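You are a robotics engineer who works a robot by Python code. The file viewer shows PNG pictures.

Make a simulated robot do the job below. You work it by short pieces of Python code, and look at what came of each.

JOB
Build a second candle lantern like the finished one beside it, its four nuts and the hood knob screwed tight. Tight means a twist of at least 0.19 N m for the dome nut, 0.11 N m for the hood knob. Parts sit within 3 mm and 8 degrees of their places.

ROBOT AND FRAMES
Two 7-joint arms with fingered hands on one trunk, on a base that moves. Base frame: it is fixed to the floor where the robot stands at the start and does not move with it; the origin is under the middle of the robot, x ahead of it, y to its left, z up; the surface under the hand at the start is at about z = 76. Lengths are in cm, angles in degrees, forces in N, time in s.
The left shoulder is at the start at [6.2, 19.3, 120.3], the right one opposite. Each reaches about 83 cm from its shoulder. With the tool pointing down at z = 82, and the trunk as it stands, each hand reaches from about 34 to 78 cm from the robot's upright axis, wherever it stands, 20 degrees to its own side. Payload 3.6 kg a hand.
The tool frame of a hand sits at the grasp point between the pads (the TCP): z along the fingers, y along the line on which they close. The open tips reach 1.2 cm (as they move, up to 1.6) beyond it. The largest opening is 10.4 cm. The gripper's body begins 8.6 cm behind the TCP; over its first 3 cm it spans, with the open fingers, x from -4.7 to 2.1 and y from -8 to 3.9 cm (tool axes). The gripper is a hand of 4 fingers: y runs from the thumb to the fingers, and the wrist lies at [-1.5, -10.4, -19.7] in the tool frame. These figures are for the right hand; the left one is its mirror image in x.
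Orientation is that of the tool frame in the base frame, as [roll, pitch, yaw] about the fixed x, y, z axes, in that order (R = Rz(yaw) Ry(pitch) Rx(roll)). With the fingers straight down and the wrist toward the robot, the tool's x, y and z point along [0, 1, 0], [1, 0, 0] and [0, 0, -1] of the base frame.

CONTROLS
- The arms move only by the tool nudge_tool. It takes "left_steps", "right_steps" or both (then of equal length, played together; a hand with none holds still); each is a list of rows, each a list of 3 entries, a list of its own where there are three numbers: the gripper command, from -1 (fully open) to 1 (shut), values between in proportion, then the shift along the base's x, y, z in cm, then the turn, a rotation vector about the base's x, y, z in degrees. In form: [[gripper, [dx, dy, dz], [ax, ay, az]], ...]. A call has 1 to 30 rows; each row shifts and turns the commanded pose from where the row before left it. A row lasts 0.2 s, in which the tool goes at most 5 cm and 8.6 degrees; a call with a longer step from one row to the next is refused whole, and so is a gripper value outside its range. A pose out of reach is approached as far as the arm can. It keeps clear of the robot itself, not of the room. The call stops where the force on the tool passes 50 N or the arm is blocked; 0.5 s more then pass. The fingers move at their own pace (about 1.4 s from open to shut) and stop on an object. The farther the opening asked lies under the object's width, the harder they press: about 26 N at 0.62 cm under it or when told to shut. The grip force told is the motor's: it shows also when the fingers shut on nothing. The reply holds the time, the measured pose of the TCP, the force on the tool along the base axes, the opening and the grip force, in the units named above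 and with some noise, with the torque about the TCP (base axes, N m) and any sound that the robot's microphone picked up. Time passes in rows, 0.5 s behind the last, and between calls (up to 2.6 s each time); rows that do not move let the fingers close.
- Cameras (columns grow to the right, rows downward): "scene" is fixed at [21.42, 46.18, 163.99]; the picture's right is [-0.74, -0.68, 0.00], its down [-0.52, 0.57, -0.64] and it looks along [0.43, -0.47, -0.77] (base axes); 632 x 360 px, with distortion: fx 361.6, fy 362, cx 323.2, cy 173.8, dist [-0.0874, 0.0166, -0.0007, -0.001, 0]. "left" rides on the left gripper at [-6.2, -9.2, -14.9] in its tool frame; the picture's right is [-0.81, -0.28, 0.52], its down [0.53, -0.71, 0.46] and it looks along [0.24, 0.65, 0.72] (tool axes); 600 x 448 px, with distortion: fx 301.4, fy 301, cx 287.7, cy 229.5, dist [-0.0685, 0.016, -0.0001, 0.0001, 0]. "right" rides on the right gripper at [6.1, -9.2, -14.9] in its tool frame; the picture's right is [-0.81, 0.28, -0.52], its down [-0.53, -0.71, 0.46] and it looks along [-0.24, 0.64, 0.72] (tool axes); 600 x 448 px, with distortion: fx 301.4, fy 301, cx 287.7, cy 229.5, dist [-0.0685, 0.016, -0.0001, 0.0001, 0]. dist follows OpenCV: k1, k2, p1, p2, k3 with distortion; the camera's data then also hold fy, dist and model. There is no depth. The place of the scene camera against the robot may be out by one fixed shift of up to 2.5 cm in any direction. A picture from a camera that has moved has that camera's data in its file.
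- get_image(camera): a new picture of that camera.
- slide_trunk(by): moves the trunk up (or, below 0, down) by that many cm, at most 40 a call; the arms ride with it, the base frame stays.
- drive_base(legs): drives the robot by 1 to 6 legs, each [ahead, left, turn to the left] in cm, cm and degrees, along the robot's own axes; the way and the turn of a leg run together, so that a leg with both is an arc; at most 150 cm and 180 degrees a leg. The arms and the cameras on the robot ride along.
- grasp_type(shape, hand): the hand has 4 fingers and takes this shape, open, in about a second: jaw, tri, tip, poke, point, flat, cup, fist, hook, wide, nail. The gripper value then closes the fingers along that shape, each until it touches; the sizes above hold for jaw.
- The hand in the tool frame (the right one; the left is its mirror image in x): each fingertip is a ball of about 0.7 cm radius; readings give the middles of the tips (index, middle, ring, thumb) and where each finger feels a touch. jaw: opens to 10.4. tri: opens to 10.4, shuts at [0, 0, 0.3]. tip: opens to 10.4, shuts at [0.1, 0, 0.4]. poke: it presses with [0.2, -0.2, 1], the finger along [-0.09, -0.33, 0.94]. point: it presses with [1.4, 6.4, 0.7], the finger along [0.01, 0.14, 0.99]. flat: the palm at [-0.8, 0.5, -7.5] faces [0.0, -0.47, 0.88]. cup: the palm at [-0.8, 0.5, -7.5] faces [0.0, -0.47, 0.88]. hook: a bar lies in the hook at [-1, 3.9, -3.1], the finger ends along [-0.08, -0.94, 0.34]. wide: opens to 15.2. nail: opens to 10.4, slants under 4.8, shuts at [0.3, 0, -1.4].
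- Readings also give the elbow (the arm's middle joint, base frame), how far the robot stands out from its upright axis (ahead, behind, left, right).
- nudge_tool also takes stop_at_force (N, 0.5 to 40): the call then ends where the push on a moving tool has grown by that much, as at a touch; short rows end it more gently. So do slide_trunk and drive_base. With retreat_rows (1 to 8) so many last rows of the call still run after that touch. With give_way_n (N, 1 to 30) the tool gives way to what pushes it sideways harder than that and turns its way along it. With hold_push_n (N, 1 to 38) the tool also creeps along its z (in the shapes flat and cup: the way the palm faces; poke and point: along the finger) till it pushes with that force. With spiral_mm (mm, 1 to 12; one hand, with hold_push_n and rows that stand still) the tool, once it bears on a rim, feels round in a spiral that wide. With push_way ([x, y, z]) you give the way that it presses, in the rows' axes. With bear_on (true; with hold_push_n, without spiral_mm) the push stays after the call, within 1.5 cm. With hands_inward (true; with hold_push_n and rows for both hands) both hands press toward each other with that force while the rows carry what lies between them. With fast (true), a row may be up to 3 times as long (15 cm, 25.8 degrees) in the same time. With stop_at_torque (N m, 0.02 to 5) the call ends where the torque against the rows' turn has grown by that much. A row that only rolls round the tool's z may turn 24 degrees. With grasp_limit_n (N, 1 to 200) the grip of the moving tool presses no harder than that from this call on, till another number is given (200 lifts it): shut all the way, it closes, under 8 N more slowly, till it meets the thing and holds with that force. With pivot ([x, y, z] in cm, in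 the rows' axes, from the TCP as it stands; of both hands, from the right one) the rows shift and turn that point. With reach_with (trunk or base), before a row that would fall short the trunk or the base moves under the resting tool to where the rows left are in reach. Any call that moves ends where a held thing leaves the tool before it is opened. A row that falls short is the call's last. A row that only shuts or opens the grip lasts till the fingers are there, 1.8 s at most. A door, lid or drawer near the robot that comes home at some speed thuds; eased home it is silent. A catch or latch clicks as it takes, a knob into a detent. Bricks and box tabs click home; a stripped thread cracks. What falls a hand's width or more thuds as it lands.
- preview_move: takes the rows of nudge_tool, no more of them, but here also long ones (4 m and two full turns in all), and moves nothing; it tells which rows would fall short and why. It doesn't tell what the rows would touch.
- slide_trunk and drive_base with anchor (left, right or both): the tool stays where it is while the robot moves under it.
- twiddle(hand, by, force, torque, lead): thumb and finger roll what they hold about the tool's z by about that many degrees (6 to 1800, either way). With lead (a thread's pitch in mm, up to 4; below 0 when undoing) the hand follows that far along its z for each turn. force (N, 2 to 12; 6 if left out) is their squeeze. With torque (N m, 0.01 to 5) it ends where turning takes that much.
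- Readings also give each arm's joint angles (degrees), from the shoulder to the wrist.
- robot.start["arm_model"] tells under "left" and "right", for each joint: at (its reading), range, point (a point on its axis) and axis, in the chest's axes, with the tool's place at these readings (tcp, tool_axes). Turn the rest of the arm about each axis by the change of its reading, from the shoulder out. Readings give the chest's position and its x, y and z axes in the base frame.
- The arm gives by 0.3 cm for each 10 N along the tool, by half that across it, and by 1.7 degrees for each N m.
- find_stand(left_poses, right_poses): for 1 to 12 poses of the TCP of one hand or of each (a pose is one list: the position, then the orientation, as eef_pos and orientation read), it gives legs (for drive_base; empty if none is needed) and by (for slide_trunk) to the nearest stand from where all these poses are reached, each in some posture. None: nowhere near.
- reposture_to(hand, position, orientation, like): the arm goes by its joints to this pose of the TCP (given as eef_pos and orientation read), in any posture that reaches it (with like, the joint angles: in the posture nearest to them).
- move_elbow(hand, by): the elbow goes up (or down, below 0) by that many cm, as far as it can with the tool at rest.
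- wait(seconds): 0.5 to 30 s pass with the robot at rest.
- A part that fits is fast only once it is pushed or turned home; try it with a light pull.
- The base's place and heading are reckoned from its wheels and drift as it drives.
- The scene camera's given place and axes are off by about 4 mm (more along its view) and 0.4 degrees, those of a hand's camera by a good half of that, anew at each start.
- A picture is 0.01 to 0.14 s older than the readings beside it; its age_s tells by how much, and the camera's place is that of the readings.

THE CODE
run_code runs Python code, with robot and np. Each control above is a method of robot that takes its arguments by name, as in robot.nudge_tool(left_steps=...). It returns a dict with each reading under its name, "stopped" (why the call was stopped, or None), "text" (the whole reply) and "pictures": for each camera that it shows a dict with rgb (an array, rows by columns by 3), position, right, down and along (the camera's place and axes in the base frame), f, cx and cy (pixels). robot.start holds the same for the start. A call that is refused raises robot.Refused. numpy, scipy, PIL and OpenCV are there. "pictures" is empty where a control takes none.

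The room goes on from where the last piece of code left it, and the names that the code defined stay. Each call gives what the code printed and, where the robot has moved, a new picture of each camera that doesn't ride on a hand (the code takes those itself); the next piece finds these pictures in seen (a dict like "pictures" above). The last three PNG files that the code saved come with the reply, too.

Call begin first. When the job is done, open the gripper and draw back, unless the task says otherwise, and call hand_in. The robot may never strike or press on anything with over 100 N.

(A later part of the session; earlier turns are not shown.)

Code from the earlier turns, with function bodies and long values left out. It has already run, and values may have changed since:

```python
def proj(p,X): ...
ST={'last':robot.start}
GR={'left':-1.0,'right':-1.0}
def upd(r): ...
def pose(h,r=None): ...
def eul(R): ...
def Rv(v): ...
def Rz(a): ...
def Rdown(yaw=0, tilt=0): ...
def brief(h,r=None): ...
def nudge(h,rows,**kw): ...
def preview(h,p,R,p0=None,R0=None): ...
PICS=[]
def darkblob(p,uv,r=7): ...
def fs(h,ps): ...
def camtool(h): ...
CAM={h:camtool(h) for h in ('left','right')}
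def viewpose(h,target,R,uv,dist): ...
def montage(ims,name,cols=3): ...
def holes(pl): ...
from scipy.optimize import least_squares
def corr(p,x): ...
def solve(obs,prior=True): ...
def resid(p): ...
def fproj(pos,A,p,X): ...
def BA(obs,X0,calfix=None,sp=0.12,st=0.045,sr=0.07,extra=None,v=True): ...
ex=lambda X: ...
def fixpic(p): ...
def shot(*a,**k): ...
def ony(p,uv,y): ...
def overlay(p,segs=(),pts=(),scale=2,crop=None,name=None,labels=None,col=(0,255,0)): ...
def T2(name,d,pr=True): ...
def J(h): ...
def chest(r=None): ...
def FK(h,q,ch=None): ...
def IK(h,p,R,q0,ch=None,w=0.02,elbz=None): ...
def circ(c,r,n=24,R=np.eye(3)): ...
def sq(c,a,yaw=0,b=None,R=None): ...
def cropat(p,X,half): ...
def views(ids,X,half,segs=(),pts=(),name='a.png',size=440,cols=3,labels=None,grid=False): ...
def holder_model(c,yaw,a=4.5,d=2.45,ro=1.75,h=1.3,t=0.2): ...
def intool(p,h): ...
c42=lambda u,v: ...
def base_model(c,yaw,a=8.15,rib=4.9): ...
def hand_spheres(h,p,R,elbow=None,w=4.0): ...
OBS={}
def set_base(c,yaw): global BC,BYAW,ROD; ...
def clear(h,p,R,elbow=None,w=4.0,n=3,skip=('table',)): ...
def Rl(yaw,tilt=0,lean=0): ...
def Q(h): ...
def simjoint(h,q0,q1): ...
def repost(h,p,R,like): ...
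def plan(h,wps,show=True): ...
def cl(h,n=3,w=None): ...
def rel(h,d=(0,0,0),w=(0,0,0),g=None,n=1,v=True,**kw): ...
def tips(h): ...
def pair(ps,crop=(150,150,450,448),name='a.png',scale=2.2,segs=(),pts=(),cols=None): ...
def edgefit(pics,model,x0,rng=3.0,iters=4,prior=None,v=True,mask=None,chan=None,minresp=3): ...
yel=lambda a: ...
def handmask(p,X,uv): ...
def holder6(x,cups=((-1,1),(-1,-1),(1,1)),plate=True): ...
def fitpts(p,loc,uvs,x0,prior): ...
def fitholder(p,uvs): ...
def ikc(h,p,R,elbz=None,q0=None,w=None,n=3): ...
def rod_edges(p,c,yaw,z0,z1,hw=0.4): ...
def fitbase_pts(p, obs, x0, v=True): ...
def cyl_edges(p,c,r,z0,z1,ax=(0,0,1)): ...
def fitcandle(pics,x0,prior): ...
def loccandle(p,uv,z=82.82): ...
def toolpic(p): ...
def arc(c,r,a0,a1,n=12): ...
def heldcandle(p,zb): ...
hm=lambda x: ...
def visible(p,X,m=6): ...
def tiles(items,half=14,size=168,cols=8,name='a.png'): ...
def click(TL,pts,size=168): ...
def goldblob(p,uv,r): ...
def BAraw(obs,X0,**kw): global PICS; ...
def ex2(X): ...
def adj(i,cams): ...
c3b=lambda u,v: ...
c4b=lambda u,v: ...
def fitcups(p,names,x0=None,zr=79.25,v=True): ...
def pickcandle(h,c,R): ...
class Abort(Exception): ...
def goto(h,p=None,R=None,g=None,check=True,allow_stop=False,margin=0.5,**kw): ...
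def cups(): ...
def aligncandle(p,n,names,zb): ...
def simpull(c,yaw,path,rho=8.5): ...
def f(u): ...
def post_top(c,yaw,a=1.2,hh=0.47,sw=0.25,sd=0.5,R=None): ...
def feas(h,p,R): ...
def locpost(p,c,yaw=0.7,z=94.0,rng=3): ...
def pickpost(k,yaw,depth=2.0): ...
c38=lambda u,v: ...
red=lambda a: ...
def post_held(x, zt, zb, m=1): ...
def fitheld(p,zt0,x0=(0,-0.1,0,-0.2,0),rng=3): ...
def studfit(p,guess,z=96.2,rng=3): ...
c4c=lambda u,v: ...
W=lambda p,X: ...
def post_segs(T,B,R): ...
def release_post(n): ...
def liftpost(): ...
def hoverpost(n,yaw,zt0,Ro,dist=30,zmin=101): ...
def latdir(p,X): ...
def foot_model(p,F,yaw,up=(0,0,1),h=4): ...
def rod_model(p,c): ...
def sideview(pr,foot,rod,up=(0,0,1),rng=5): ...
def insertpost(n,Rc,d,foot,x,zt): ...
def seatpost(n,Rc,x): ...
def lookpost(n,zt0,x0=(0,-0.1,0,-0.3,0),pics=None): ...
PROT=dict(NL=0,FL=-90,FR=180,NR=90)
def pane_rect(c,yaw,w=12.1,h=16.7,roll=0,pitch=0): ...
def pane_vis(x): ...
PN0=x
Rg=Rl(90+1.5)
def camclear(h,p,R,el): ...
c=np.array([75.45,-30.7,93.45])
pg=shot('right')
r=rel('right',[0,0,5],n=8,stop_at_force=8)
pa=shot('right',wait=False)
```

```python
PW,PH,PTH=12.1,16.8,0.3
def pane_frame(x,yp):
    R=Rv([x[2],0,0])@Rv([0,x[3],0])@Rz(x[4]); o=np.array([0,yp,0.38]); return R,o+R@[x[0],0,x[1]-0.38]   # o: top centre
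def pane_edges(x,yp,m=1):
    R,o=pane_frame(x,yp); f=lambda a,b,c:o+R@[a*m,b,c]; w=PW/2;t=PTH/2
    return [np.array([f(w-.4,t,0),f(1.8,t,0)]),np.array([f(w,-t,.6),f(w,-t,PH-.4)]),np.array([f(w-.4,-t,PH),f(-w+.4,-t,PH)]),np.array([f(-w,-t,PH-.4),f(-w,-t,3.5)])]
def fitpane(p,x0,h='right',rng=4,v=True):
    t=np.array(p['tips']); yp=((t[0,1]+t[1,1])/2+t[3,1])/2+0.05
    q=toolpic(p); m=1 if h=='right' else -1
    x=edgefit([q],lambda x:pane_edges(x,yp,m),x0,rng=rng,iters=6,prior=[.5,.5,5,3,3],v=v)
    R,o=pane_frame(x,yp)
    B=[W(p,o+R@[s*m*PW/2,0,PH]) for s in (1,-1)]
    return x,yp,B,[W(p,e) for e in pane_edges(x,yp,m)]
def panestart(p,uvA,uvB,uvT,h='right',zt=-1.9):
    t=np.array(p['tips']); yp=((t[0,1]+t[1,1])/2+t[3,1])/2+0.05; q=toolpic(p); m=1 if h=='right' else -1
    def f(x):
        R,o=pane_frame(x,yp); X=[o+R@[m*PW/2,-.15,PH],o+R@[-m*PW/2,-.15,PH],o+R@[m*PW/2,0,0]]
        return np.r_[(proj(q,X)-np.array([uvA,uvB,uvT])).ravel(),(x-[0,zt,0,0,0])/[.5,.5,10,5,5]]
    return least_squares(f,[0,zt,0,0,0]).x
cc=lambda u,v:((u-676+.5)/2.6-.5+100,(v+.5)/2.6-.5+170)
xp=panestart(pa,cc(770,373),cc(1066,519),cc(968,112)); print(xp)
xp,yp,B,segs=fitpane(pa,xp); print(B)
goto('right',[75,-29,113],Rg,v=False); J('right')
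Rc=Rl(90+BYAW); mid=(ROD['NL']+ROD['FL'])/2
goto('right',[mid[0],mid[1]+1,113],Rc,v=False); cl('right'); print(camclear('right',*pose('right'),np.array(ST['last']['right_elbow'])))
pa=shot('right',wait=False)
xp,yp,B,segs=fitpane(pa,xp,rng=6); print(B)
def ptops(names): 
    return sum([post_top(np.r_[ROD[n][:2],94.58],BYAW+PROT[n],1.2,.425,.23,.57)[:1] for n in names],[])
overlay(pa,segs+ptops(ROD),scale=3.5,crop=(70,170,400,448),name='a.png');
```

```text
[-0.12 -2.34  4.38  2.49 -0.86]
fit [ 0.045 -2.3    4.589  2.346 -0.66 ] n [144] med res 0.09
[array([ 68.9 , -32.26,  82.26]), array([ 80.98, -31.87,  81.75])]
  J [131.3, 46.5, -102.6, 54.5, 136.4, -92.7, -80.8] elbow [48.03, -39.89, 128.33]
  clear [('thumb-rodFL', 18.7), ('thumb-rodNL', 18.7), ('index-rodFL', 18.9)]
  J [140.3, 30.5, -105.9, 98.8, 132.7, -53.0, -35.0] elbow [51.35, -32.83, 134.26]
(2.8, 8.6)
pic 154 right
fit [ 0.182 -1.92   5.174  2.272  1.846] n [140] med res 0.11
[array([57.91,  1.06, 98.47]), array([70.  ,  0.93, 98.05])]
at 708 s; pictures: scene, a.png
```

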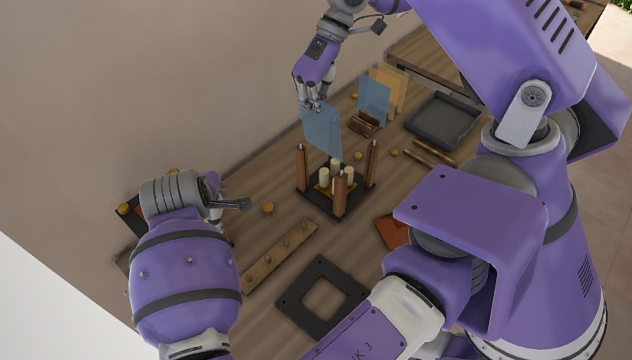

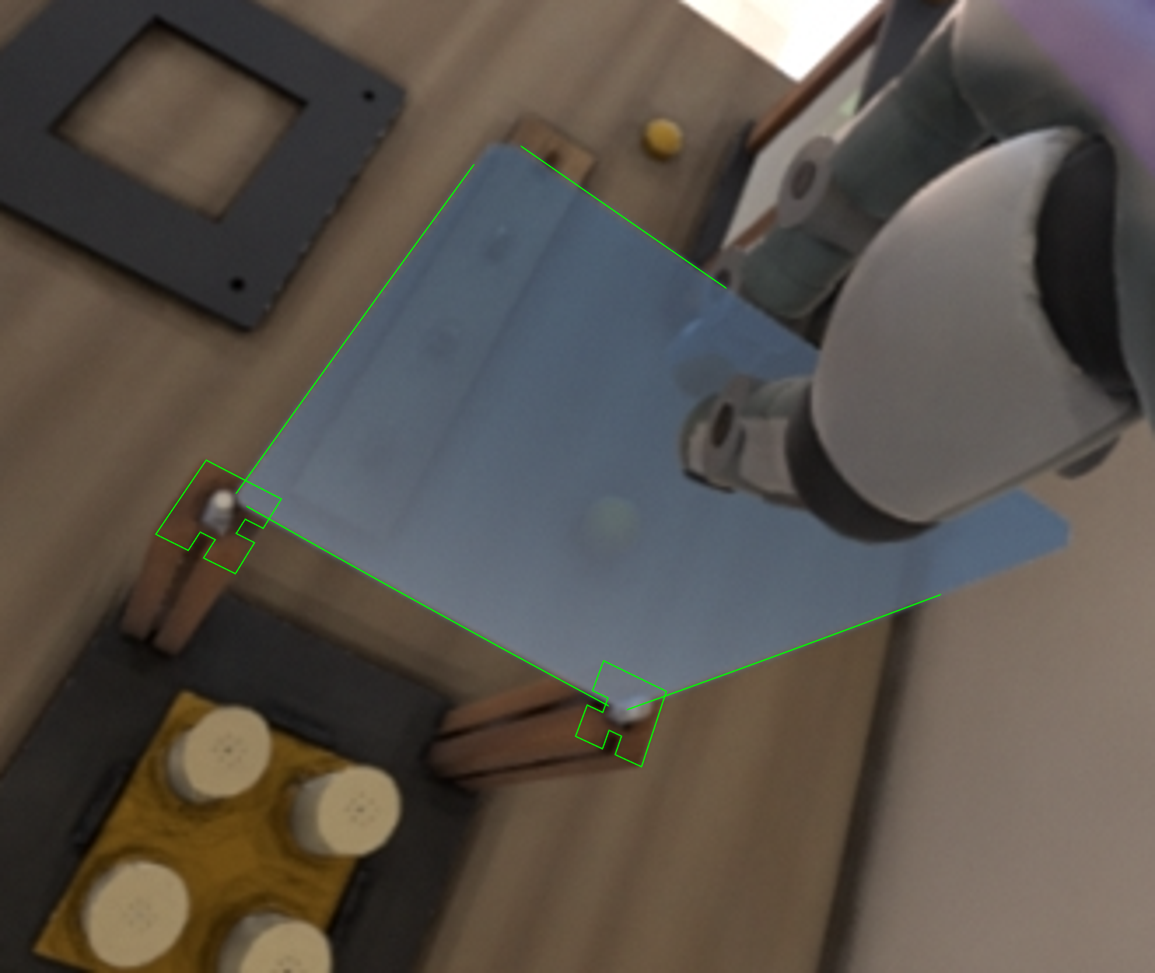

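```python
import inspect
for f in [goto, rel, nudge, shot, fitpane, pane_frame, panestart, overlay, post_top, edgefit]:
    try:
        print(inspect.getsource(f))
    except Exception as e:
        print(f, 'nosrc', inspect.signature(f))
print(brief('right')); print(brief('left'))
print(OBS.keys())
p=shot('right','r0',scale=2)
```

```text
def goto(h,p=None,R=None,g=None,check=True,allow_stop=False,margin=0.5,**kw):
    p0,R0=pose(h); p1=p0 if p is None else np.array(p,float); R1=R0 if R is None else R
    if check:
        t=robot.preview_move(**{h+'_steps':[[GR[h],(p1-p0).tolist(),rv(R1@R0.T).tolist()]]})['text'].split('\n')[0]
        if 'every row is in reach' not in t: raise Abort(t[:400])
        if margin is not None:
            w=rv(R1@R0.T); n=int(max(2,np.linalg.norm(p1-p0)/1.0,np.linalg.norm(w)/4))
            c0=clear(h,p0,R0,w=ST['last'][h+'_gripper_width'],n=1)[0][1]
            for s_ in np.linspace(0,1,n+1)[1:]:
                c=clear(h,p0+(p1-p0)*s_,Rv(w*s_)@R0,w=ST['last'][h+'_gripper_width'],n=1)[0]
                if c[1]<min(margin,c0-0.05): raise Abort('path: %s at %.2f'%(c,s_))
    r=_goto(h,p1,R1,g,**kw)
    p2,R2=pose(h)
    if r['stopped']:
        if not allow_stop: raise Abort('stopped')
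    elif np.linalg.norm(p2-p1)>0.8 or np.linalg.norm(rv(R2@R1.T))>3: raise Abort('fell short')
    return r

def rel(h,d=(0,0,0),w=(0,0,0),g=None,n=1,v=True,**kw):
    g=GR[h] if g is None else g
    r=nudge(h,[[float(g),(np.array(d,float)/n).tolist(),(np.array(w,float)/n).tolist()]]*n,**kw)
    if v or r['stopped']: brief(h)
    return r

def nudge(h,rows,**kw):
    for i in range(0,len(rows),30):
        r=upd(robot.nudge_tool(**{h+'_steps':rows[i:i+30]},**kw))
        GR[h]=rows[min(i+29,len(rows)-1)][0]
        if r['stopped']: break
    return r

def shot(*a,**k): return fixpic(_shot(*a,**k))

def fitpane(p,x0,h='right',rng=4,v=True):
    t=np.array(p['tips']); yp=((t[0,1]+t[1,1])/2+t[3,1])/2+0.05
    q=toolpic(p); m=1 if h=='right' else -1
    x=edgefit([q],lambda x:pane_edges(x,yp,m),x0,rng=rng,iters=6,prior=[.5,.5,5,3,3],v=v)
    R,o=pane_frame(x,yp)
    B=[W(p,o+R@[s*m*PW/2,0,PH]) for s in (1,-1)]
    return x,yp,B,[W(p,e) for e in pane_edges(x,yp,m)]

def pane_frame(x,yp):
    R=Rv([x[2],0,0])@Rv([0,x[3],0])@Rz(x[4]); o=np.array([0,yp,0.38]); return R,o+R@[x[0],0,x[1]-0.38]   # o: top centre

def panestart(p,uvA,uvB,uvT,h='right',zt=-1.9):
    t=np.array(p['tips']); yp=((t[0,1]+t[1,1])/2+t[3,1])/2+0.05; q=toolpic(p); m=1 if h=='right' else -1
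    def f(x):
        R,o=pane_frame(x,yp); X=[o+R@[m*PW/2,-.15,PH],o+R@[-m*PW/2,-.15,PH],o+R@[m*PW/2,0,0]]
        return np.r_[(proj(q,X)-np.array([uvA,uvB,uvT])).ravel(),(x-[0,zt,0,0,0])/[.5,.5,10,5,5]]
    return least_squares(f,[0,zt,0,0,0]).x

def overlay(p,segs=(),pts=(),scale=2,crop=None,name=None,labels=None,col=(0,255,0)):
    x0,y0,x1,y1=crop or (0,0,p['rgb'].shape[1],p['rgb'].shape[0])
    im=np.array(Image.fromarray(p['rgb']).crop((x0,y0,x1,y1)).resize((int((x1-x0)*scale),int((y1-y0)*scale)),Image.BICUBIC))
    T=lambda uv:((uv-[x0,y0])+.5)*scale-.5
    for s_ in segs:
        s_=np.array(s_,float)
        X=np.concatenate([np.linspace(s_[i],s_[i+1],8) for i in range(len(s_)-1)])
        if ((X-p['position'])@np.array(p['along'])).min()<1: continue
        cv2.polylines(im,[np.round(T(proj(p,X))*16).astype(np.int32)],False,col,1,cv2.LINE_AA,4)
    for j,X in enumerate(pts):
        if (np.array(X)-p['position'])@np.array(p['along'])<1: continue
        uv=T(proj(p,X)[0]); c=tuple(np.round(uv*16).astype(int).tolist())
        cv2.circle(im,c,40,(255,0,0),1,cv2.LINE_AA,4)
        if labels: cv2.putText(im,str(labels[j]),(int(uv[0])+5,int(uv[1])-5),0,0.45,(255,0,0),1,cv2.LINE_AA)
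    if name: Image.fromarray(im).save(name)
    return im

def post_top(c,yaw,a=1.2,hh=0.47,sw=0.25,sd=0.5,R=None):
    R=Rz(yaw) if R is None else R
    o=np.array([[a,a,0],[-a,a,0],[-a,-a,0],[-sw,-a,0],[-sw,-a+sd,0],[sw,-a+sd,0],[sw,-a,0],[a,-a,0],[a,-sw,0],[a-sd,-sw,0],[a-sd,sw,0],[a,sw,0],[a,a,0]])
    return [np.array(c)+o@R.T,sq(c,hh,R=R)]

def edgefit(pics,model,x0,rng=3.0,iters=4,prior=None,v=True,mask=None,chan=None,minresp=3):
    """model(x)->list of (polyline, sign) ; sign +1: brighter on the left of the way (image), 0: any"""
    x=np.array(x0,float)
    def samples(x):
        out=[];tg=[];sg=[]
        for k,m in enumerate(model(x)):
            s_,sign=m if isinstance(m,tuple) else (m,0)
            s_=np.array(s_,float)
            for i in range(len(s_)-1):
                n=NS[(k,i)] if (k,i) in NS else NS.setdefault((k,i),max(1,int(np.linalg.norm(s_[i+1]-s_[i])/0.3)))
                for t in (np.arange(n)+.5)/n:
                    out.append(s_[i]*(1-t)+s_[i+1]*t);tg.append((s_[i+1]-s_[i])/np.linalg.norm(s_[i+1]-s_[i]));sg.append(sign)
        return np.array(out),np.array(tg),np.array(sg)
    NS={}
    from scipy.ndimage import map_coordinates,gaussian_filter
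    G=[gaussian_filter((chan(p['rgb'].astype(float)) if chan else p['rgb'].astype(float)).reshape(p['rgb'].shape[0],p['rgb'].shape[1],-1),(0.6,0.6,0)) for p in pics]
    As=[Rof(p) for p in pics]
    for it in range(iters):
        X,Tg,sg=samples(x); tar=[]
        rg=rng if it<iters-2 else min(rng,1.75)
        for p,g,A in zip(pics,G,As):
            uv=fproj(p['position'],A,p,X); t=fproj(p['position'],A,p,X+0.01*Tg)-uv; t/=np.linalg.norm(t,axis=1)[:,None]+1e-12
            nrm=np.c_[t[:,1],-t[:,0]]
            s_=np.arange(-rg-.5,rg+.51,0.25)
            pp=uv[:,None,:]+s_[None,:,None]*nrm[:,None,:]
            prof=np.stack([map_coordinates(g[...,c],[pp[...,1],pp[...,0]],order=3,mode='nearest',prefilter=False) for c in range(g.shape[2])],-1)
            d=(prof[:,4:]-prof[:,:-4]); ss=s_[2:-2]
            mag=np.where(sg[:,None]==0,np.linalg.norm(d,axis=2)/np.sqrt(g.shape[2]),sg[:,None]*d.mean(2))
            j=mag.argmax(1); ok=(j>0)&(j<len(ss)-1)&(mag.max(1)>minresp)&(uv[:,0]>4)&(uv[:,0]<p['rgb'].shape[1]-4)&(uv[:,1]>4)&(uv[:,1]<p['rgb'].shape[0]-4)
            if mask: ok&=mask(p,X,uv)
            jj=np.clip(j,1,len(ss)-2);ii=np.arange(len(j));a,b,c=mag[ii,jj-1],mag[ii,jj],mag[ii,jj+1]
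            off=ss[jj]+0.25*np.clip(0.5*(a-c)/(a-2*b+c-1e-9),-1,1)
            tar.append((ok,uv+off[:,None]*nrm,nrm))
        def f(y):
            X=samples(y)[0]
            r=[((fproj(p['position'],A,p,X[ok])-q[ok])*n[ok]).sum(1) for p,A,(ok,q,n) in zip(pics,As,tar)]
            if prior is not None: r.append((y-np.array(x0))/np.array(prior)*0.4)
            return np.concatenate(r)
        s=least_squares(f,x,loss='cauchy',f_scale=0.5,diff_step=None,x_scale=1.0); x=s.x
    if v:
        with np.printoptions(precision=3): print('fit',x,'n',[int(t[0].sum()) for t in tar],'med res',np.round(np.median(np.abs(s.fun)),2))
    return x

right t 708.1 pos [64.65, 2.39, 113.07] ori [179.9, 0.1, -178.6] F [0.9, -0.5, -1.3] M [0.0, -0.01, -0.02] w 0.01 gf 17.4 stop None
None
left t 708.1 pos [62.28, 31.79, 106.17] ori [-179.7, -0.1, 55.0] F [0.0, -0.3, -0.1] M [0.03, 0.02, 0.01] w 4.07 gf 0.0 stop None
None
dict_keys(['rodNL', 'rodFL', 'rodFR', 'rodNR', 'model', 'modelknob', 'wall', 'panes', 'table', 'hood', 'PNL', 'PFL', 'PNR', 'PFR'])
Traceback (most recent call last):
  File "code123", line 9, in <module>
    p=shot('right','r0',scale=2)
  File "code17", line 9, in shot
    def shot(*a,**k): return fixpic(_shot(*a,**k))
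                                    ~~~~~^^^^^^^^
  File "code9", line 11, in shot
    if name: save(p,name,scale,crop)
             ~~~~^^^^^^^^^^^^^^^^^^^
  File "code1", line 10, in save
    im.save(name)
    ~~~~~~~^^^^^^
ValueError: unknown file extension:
at 709 s; pictures: scene
```

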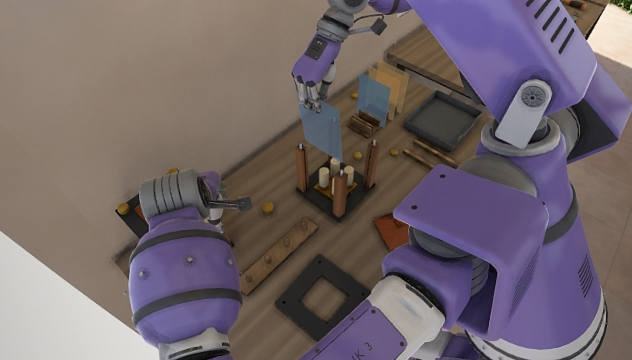

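```python
p=shot('right','r0.png',scale=2)
x,yp,B,segs=fitpane(p,xp)
print(x,B)
overlay(p,segs+ptops(['NL','FL','FR','NR']),scale=2,name='r1.png')
print(ROD)
```

```text
pic 156 right
fit [ 0.185 -1.936  5.231  2.381  1.776] n [140] med res 0.12
[ 0.19 -1.94  5.23  2.38  1.78] [array([57.88,  1.03, 98.51]), array([69.97,  0.91, 98.06])]
{'NL': array([57.8 ,  1.38, 96.  ]), 'FL': array([71.39,  1.69, 96.  ]), 'FR': array([ 71.7, -11.9,  96. ]), 'NR': array([ 58.11, -12.21,  96.  ])}
at 709 s; pictures: scene, r0.png, r1.png
```

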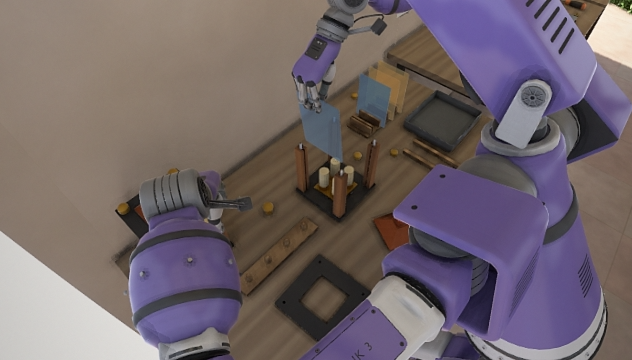

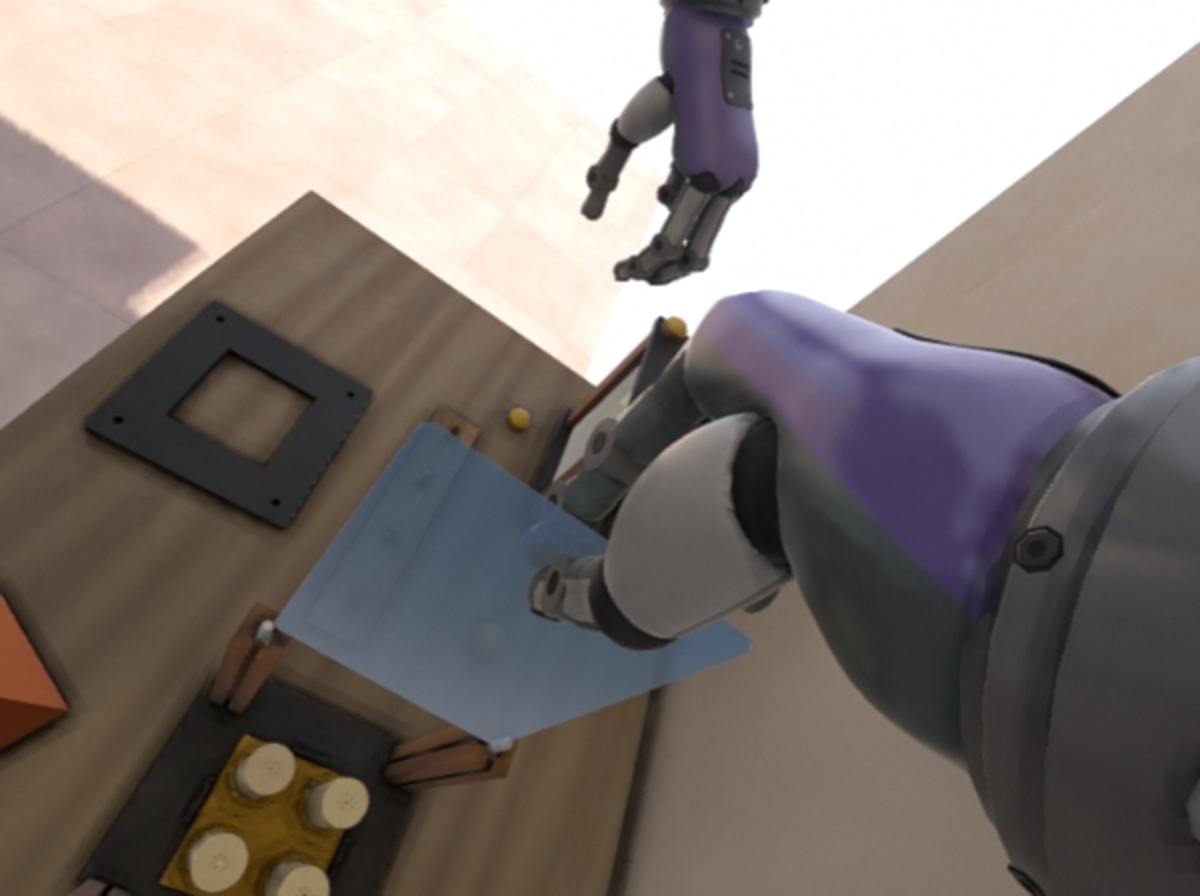

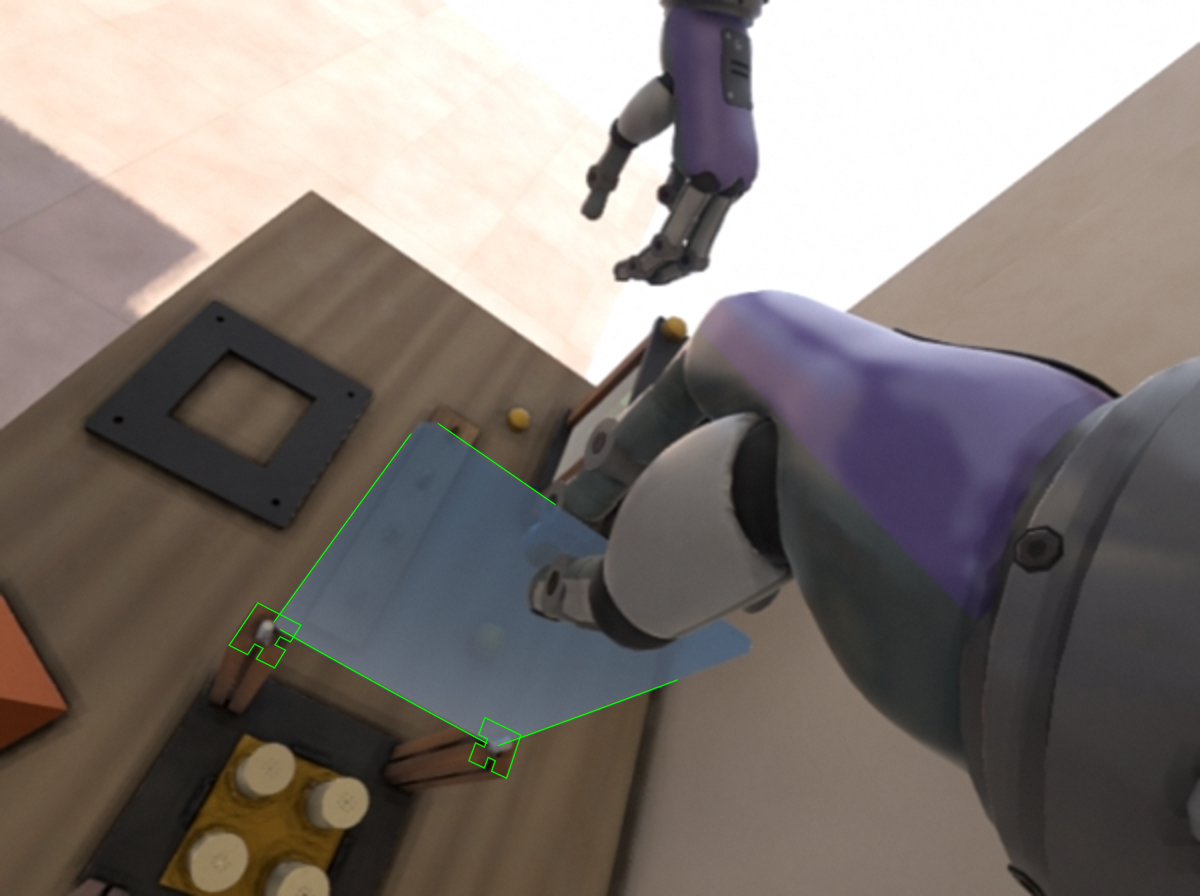

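```python
xp=x.copy()
def pane_target(a,b,zb,x,yp,yawdir,off=(0,0,0),roll=0,pitch=0):
    c=(ROD[a]+ROD[b])/2; c=np.array([c[0],c[1],zb])+off
    Rd=Rl(yawdir)@Rv([pitch,0,0])@Rv([0,roll,0])
    Rp,o=pane_frame(x,yp)
    Rt=Rd@Rp.T
    return c-Rt@(o+Rp@[0,0,PH]),Rt
pt,Rt=pane_target('NL','FL',96.6,xp,yp,90+BYAW)
print(pt,eul(Rt))
goto('right',pt,Rt,step=1.0,astep=1.5,fine=1)
print(J('right'))
p=shot('right')
x,yp,B,segs=fitpane(p,xp)
print(x,B)
def pz(p,names,segs,nm='r1.png',half=28,sc=8):
    ims=[]
    for n in names:
        X=np.r_[ROD[n][:2],95.2]
        ims.append(overlay(p,[],scale=sc,crop=cropat(p,X,half)))
    for n in names:
        X=np.r_[ROD[n][:2],95.2]
        ims.append(overlay(p,segs+ptops(names),scale=sc,crop=cropat(p,X,half)))
    montage(ims,nm,cols=2)
pz(p,['NL','FL'],segs)
```

```text
[ 64.76   1.61 111.47] [ 174.77    2.38 -176.92]
right t 711.9 pos [64.75, 1.72, 111.47] ori [174.8, 2.6, -176.9] F [-0.3, 0.6, -1.8] M [0.03, 0.0, 0.0] w 0.01 gf 18.5 stop None
  J [136.1, 35.2, -104.3, 102.2, 131.3, -48.9, -40.0] elbow [50.71, -35.02, 131.79]
None
pic 157 right
fit [ 0.09  -1.936  6.056  2.329  1.992] n [54] med res 0.04
[ 0.09 -1.94  6.06  2.33  1.99] [array([58.71,  1.38, 96.57]), array([70.81,  1.61, 96.64])]
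at 712 s; pictures: scene, r1.png
```

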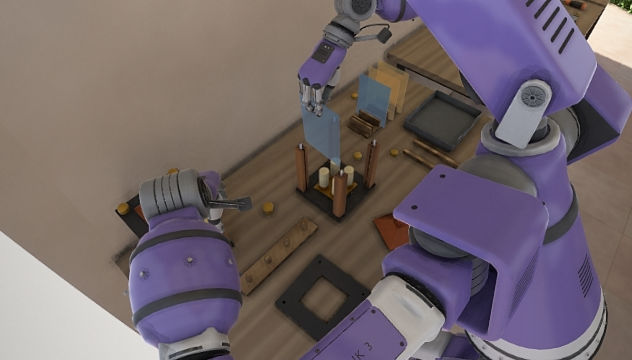

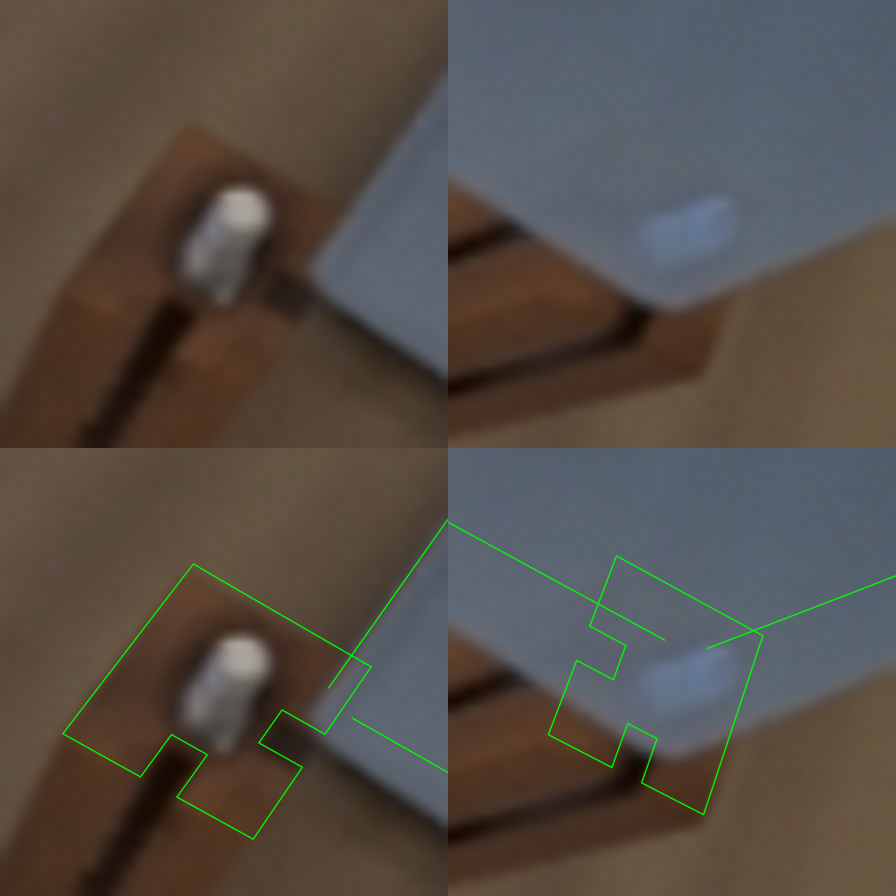

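```python
def refit(p,x0,h='right'):
    best=None
    x=x0
    for rg in (14,8,4):
        x,yp,B,segs=fitpane(p,x,h=h,rng=rg)
    return x,yp,B,segs
x,yp,B,segs=refit(p,xp)
print(x,B)
overlay(p,segs+ptops(['NL','FL','FR','NR']),scale=2,name='r0.png')
pz(p,['NL','FL'],segs)
print(tips('right'))
```

```text
fit [ 0.098 -1.884  9.543  2.502  8.098] n [137] med res 0.14
fit [ 0.098 -1.883  9.542  2.502  8.102] n [137] med res 0.14
fit [ 0.098 -1.883  9.542  2.502  8.102] n [137] med res 0.14
[ 0.1  -1.88  9.54  2.5   8.1 ] [array([58.73,  1.16, 96.52]), array([70.78,  0.07, 96.67])]
  tips [[0.77, 0.56, 0.53], [-0.92, 0.34, 0.43], [-2.53, -0.37, -6.51], [0.15, -0.65, 0.15]] touch [[0.79, 0.1, 0.31], [-0.8, 0.04, 0.21], None, [0.15, -0.18, 0.31]] sound []
None
at 712 s; pictures: r0.png, r1.png
```

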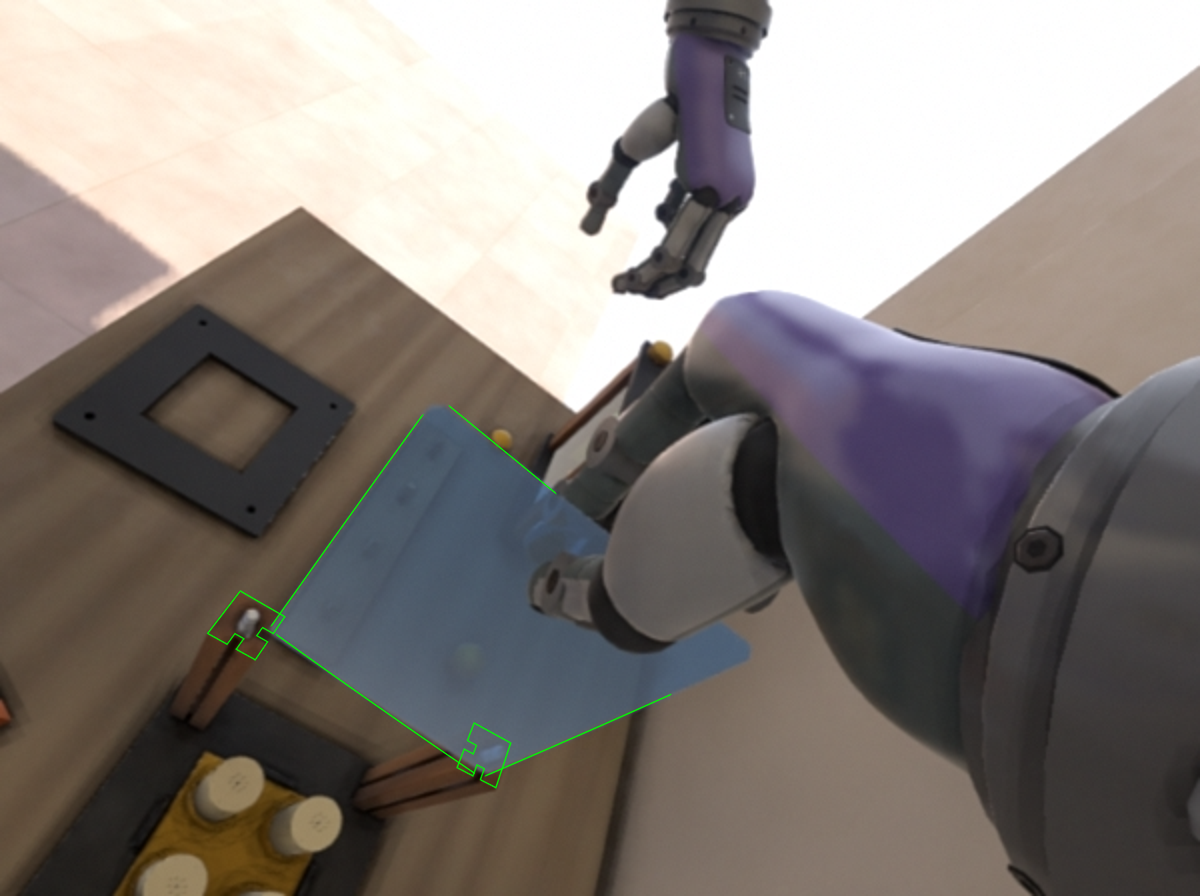

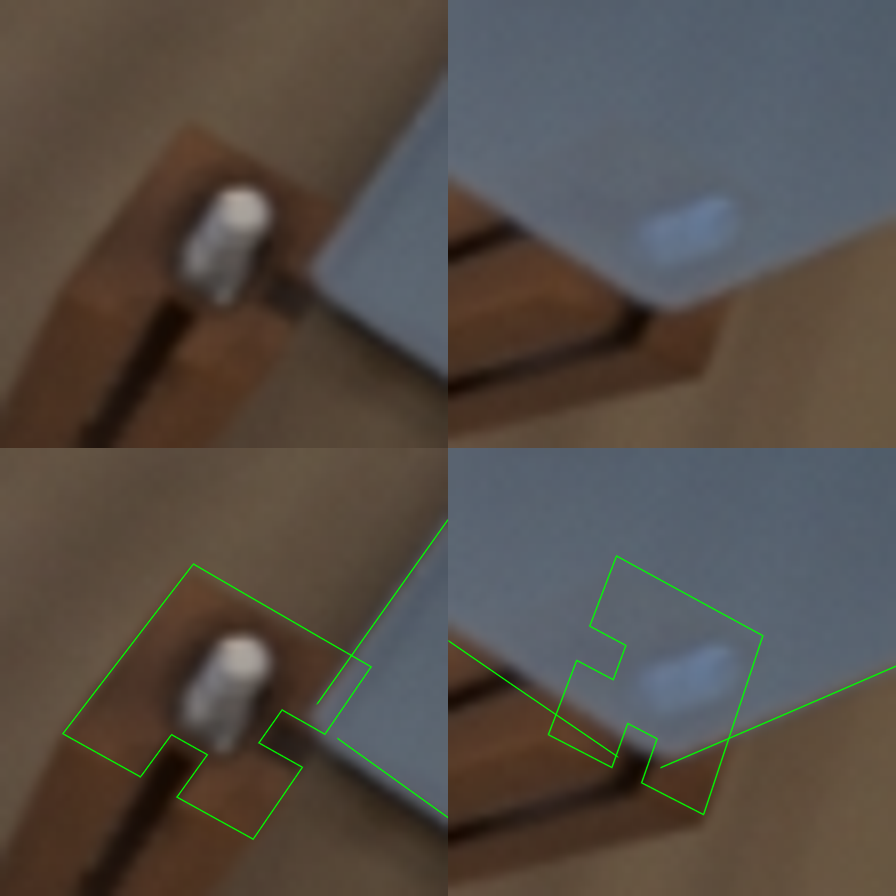

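```python
xp=x.copy()
print(PICS[156]['tips'],PICS[157]['tips'])
for i in range(3):
    p=shot('right')
    x,yp,B,segs=fitpane(p,xp,rng=8,v=False); x,yp,B,segs=fitpane(p,x,v=False)
    xp=x.copy(); print(x,B,p['tips'],ST['last']['right_grip_force'] if 'right_grip_force' in ST['last'] else '')
```

```text
[[0.78, 0.41, 0.48], [-0.78, 0.4, 0.34], [-2.53, -0.37, -6.51], [0.09, -0.71, 0.29]] [[0.77, 0.56, 0.53], [-0.92, 0.34, 0.43], [-2.53, -0.37, -6.51], [0.15, -0.65, 0.15]]
pic 158 right
[ 0.01 -1.9   9.32  1.41  6.77] [array([59.09,  1.05, 96.43]), array([71.16,  0.26, 96.79])] [[0.82, 0.44, 0.57], [-0.94, 0.36, 0.37], [-2.53, -0.37, -6.51], [0.03, -0.65, 0.32]] 
pic 159 right
[-0.01 -1.91  8.84  1.51  6.43] [array([59.08,  1.14, 96.45]), array([71.16,  0.42, 96.77])] [[0.82, 0.44, 0.57], [-0.94, 0.36, 0.37], [-2.53, -0.37, -6.51], [0.03, -0.65, 0.32]] 
pic 160 right
[-0.02 -1.92  8.87  1.5   6.41] [array([59.08,  1.13, 96.45]), array([71.16,  0.41, 96.77])] [[0.82, 0.44, 0.57], [-0.94, 0.36, 0.37], [-2.53, -0.37, -6.51], [0.03, -0.65, 0.32]]
at 714 s; pictures: scene
```

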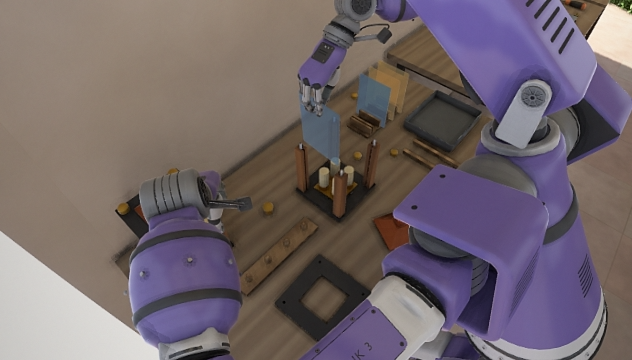

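```python
def pane_err(a,b,B):
    # a-> near B[0] or B[1]
    A_,B_=ROD[a][:2],ROD[b][:2]; u=(B_-A_)/np.linalg.norm(B_-A_); n=np.array([-u[1],u[0]]); c=(A_+B_)/2
    Bs=sorted(B,key=lambda q:(q[:2]-c)@u)
    s=[(q[:2]-c)@u for q in Bs]; l=[(q[:2]-c)@n for q in Bs]
    print('along %.2f  lat %.2f %.2f  z %.2f %.2f'%((s[0]+s[1])/2,l[0],l[1],Bs[0][2],Bs[1][2]))
    return (s[0]+s[1])/2,l,[q[2] for q in Bs]
def look(a,b,h='right',show=True):
    global xp,yp,B,segs,p
    p=shot(h)
    x=xp
    for rg in (12,6,4): x,yp,B,segs=fitpane(p,x,h=h,rng=rg,v=(rg==4))
    xp=x.copy(); print(p['tips']); e=pane_err(a,b,B)
    if show: pz(p,[a,b],segs)
    return e
pt,Rt=pane_target('NL','FL',96.3,xp,yp,90+BYAW,pitch=3)
print(pt,eul(Rt))
goto('right',pt,Rt,step=0.5,astep=0.8,fine=0)
look('NL','FL')
```

```text
[ 64.54   2.33 111.17] [ 174.11    1.16 -172.22]
right t 716.3 pos [64.57, 2.47, 111.19] ori [174.0, 0.9, -172.0] F [0.3, -1.4, -0.8] M [-0.01, 0.01, 0.0] w 0.01 gf 17.6 stop None
pic 161 right
fit [ 0.098 -2.23  10.159  2.757 -6.089] n [134] med res 0.13
[[0.99, 0.28, 0.4], [-1.13, 0.57, 0.47], [-2.53, -0.37, -6.51], [-0.14, -0.76, 0.32]]
along -0.22  lat -1.53 1.10  z 97.00 96.52
at 717 s; pictures: scene, r1.png
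```

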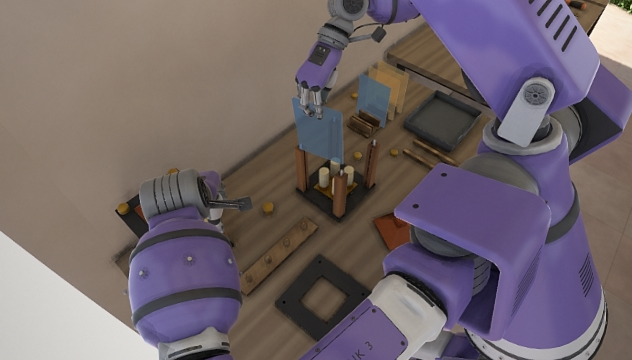

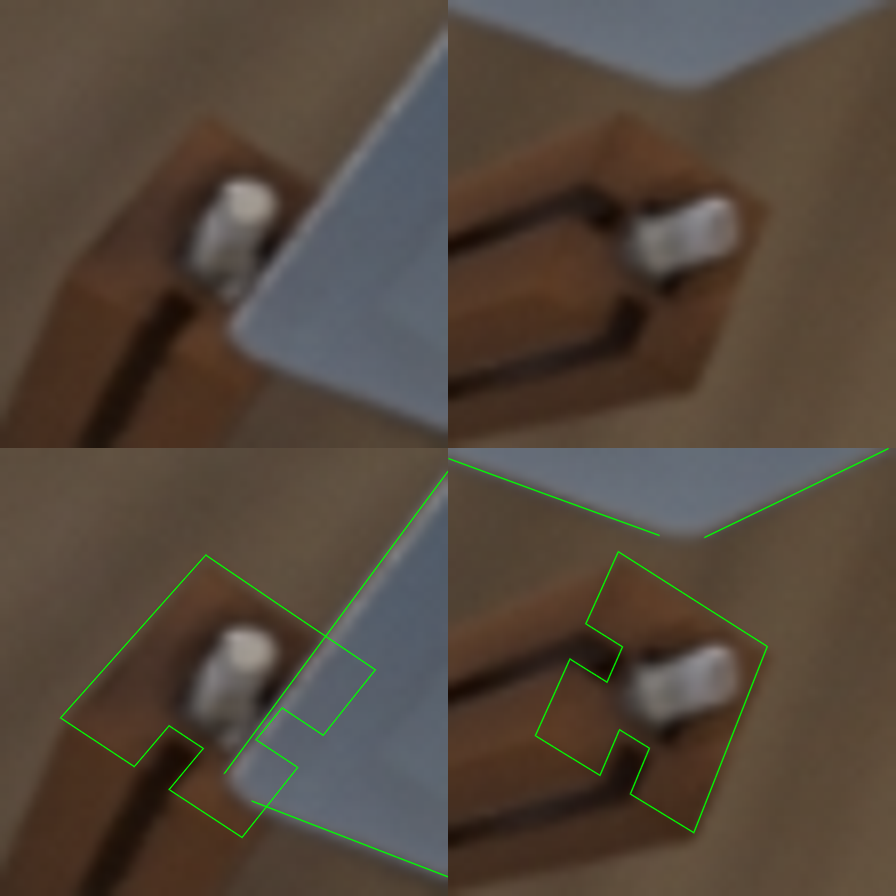

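```python
def tt(h='right'):
    r=ST['last']; t=r[h+'_fingertips']; print(round(r['time'],1) if 'time' in r else '',t[0],t[1],t[3],'gf',r.get(h+'_grip_force'),'w',r[h+'_gripper_width'])
print([k for k in ST['last'].keys()])
for i in range(2):
    upd(robot.wait(seconds=0.5)); tt()
print('still rows')
for i in range(3):
    rel('right',v=False,n=2); tt()
print('limit 9')
rel('right',v=False,n=2,grasp_limit_n=9); tt()
for i in range(3):
    rel('right',v=False,n=2); tt()
look('NL','FL')
```

```text
['stopped', 'text', 'time_s', 'left_eef_pos', 'left_orientation', 'left_contact_force', 'left_mean force', 'left_moment', 'left_gripper_width', 'left_finger_force', 'left_shape', 'left_fingertips', 'left_joint angles', 'left_elbow', 'right_eef_pos', 'right_orientation', 'right_contact_force', 'right_mean force', 'right_moment', 'right_gripper_width', 'right_finger_force', 'right_shape', 'right_fingertips', 'right_touch', 'right_joint angles', 'right_elbow', 'trunk travel left (down, up)', 'robot x, y, heading', 'stands out', 'chest position', 'chest axes', 'stops so far', 'pictures']
 [0.95, 0.24, 0.36] [-0.61, 0.52, 0.47] [-0.14, -0.76, 0.32] gf None w 0.01
 [0.95, 0.24, 0.36] [-1.06, 0.46, 0.42] [-0.29, -0.8, 0.18] gf None w 0.01
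still rows
 [0.96, 0.34, 0.42] [-1.06, 0.46, 0.42] [-0.06, -0.85, 0.37] gf None w 0.01
 [0.96, 0.34, 0.42] [-0.72, 0.42, 0.36] [0.0, -0.75, 0.3] gf None w 0.01
 [1.12, 0.26, 0.41] [-1.01, 0.51, 0.4] [0.0, -0.75, 0.3] gf None w 0.01
limit 9
 [0.89, 0.37, 0.51] [-0.85, 0.35, 0.37] [0.14, -0.89, 0.33] gf None w 0.01
 [0.93, 0.45, 0.38] [-0.85, 0.35, 0.37] [0.14, -0.89, 0.33] gf None w 0.01
 [0.93, 0.45, 0.38] [-0.85, 0.35, 0.37] [0.14, -0.89, 0.33] gf None w 0.01
 [0.93, 0.45, 0.38] [-0.85, 0.35, 0.37] [0.14, -0.89, 0.33] gf None w 0.01
pic 162 right
fit [ 0.28  -1.647  5.628  1.881  1.227] n [144] med res 0.18
[[1.0, 0.48, 0.39], [-0.79, 0.47, 0.36], [-2.53, -0.37, -6.51], [0.14, -0.89, 0.33]]
along -0.33  lat 0.30 1.46  z 96.23 96.03
at 723 s; pictures: scene, r1.png
```

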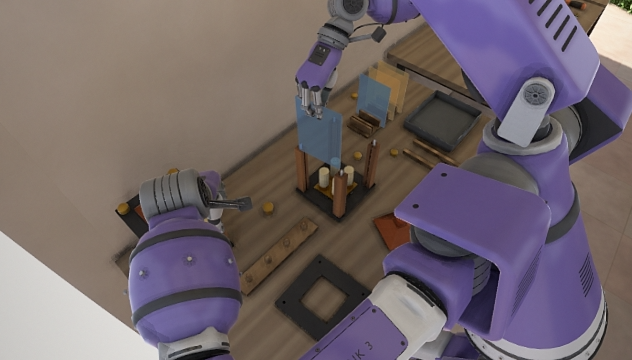

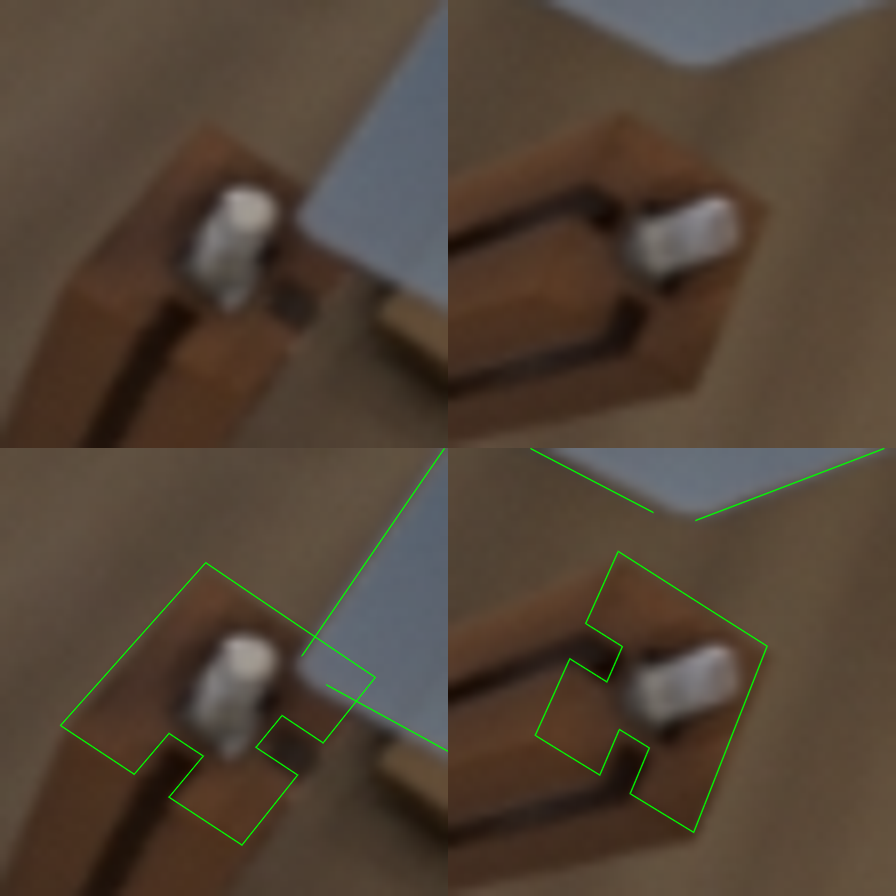

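```python
def fitpane6(p,x0,h='right',rng=4,v=True):
    q=toolpic(p); m=1 if h=='right' else -1
    def mod(x): return pane_edges(x[:5],x[5]-0.12,m)
    xx=np.array(x0,float)
    x=edgefit([q],mod,xx,rng=rng,iters=6,prior=[1,1,10,6,6,0.15],v=v)
    yp=x[5]-0.12
    R,o=pane_frame(x,yp)
    B=[W(p,o+R@[s*m*PW/2,0,PH]) for s in (1,-1)]
    return x,yp,B,[W(p,e) for e in pane_edges(x,yp,m)]
def look(a,b,h='right',show=True,pp=None):
    global xp,yp,B,segs,p
    p=pp or shot(h)
    x=np.r_[xp[:5],0]
    for rg in (12,6,4):
        x[5]=0
        x,yp,B,segs=fitpane6(p,x,h=h,rng=rg,v=(rg==4))
    xp=x.copy(); e=pane_err(a,b,B)
    if show: pz(p,[a,b],segs)
    return e
xs=xp.copy()
for i in (156,162):
    look('NL','FL',pp=PICS[i],show=False)
look('NL','FL',show=False)
rel('right',(0,0,0.5),n=3)
look('NL','FL',show=False)
rel('right',(0.3,-0.4,0),(0,0,-2.5),n=4)
look('NL','FL',show=False)
rel('right',(0,-0.4,0),(0,0,-2.5),n=4)
look('NL','FL')
```

```text
fit [ 0.192 -2.057  5.073  2.397  1.385 -0.058] n [140] med res 0.06
along -0.69  lat -0.42 -0.73  z 98.63 98.17
fit [ 0.296 -1.967  5.215  1.851  0.088 -0.231] n [144] med res 0.04
along -0.32  lat 0.09 1.49  z 96.53 96.33
pic 163 right
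fit [ 0.293 -1.958  5.211  1.913  0.098 -0.227] n [144] med res 0.06
along -0.33  lat 0.09 1.49  z 96.53 96.32
right t 724.1 pos [64.66, 2.47, 111.74] ori [174.0, 0.9, -172.0] F [0.0, 0.3, -2.5] M [0.01, -0.01, 0.0] w 0.01 gf 9.1 stop None
pic 164 right
fit [ 0.109 -1.942  5.229  1.727  0.232 -0.17 ] n [144] med res 0.06
along -0.25  lat 0.14 1.51  z 96.94 96.76
right t 725.7 pos [65.01, 2.03, 111.87] ori [174.0, 0.9, -174.7] F [0.4, 0.1, -1.0] M [0.0, 0.0, 0.01] w 0.01 gf 9.2 stop None
pic 165 right
fit [ 0.106 -2.012  5.751  1.468  0.048 -0.323] n [143] med res 0.08
along 0.15  lat -0.29 0.54  z 97.09 96.95
right t 727.5 pos [64.93, 1.65, 111.7] ori [174.1, 0.8, -177.2] F [0.4, 0.2, -1.9] M [-0.02, -0.04, -0.03] w 0.01 gf 8.8 stop None
pic 166 right
fit [ 0.132 -2.112  5.801  1.427 -0.492 -0.231] n [144] med res 0.1
along 0.06  lat -0.41 0.01  z 97.08 96.94
at 728 s; pictures: scene, r1.png
```

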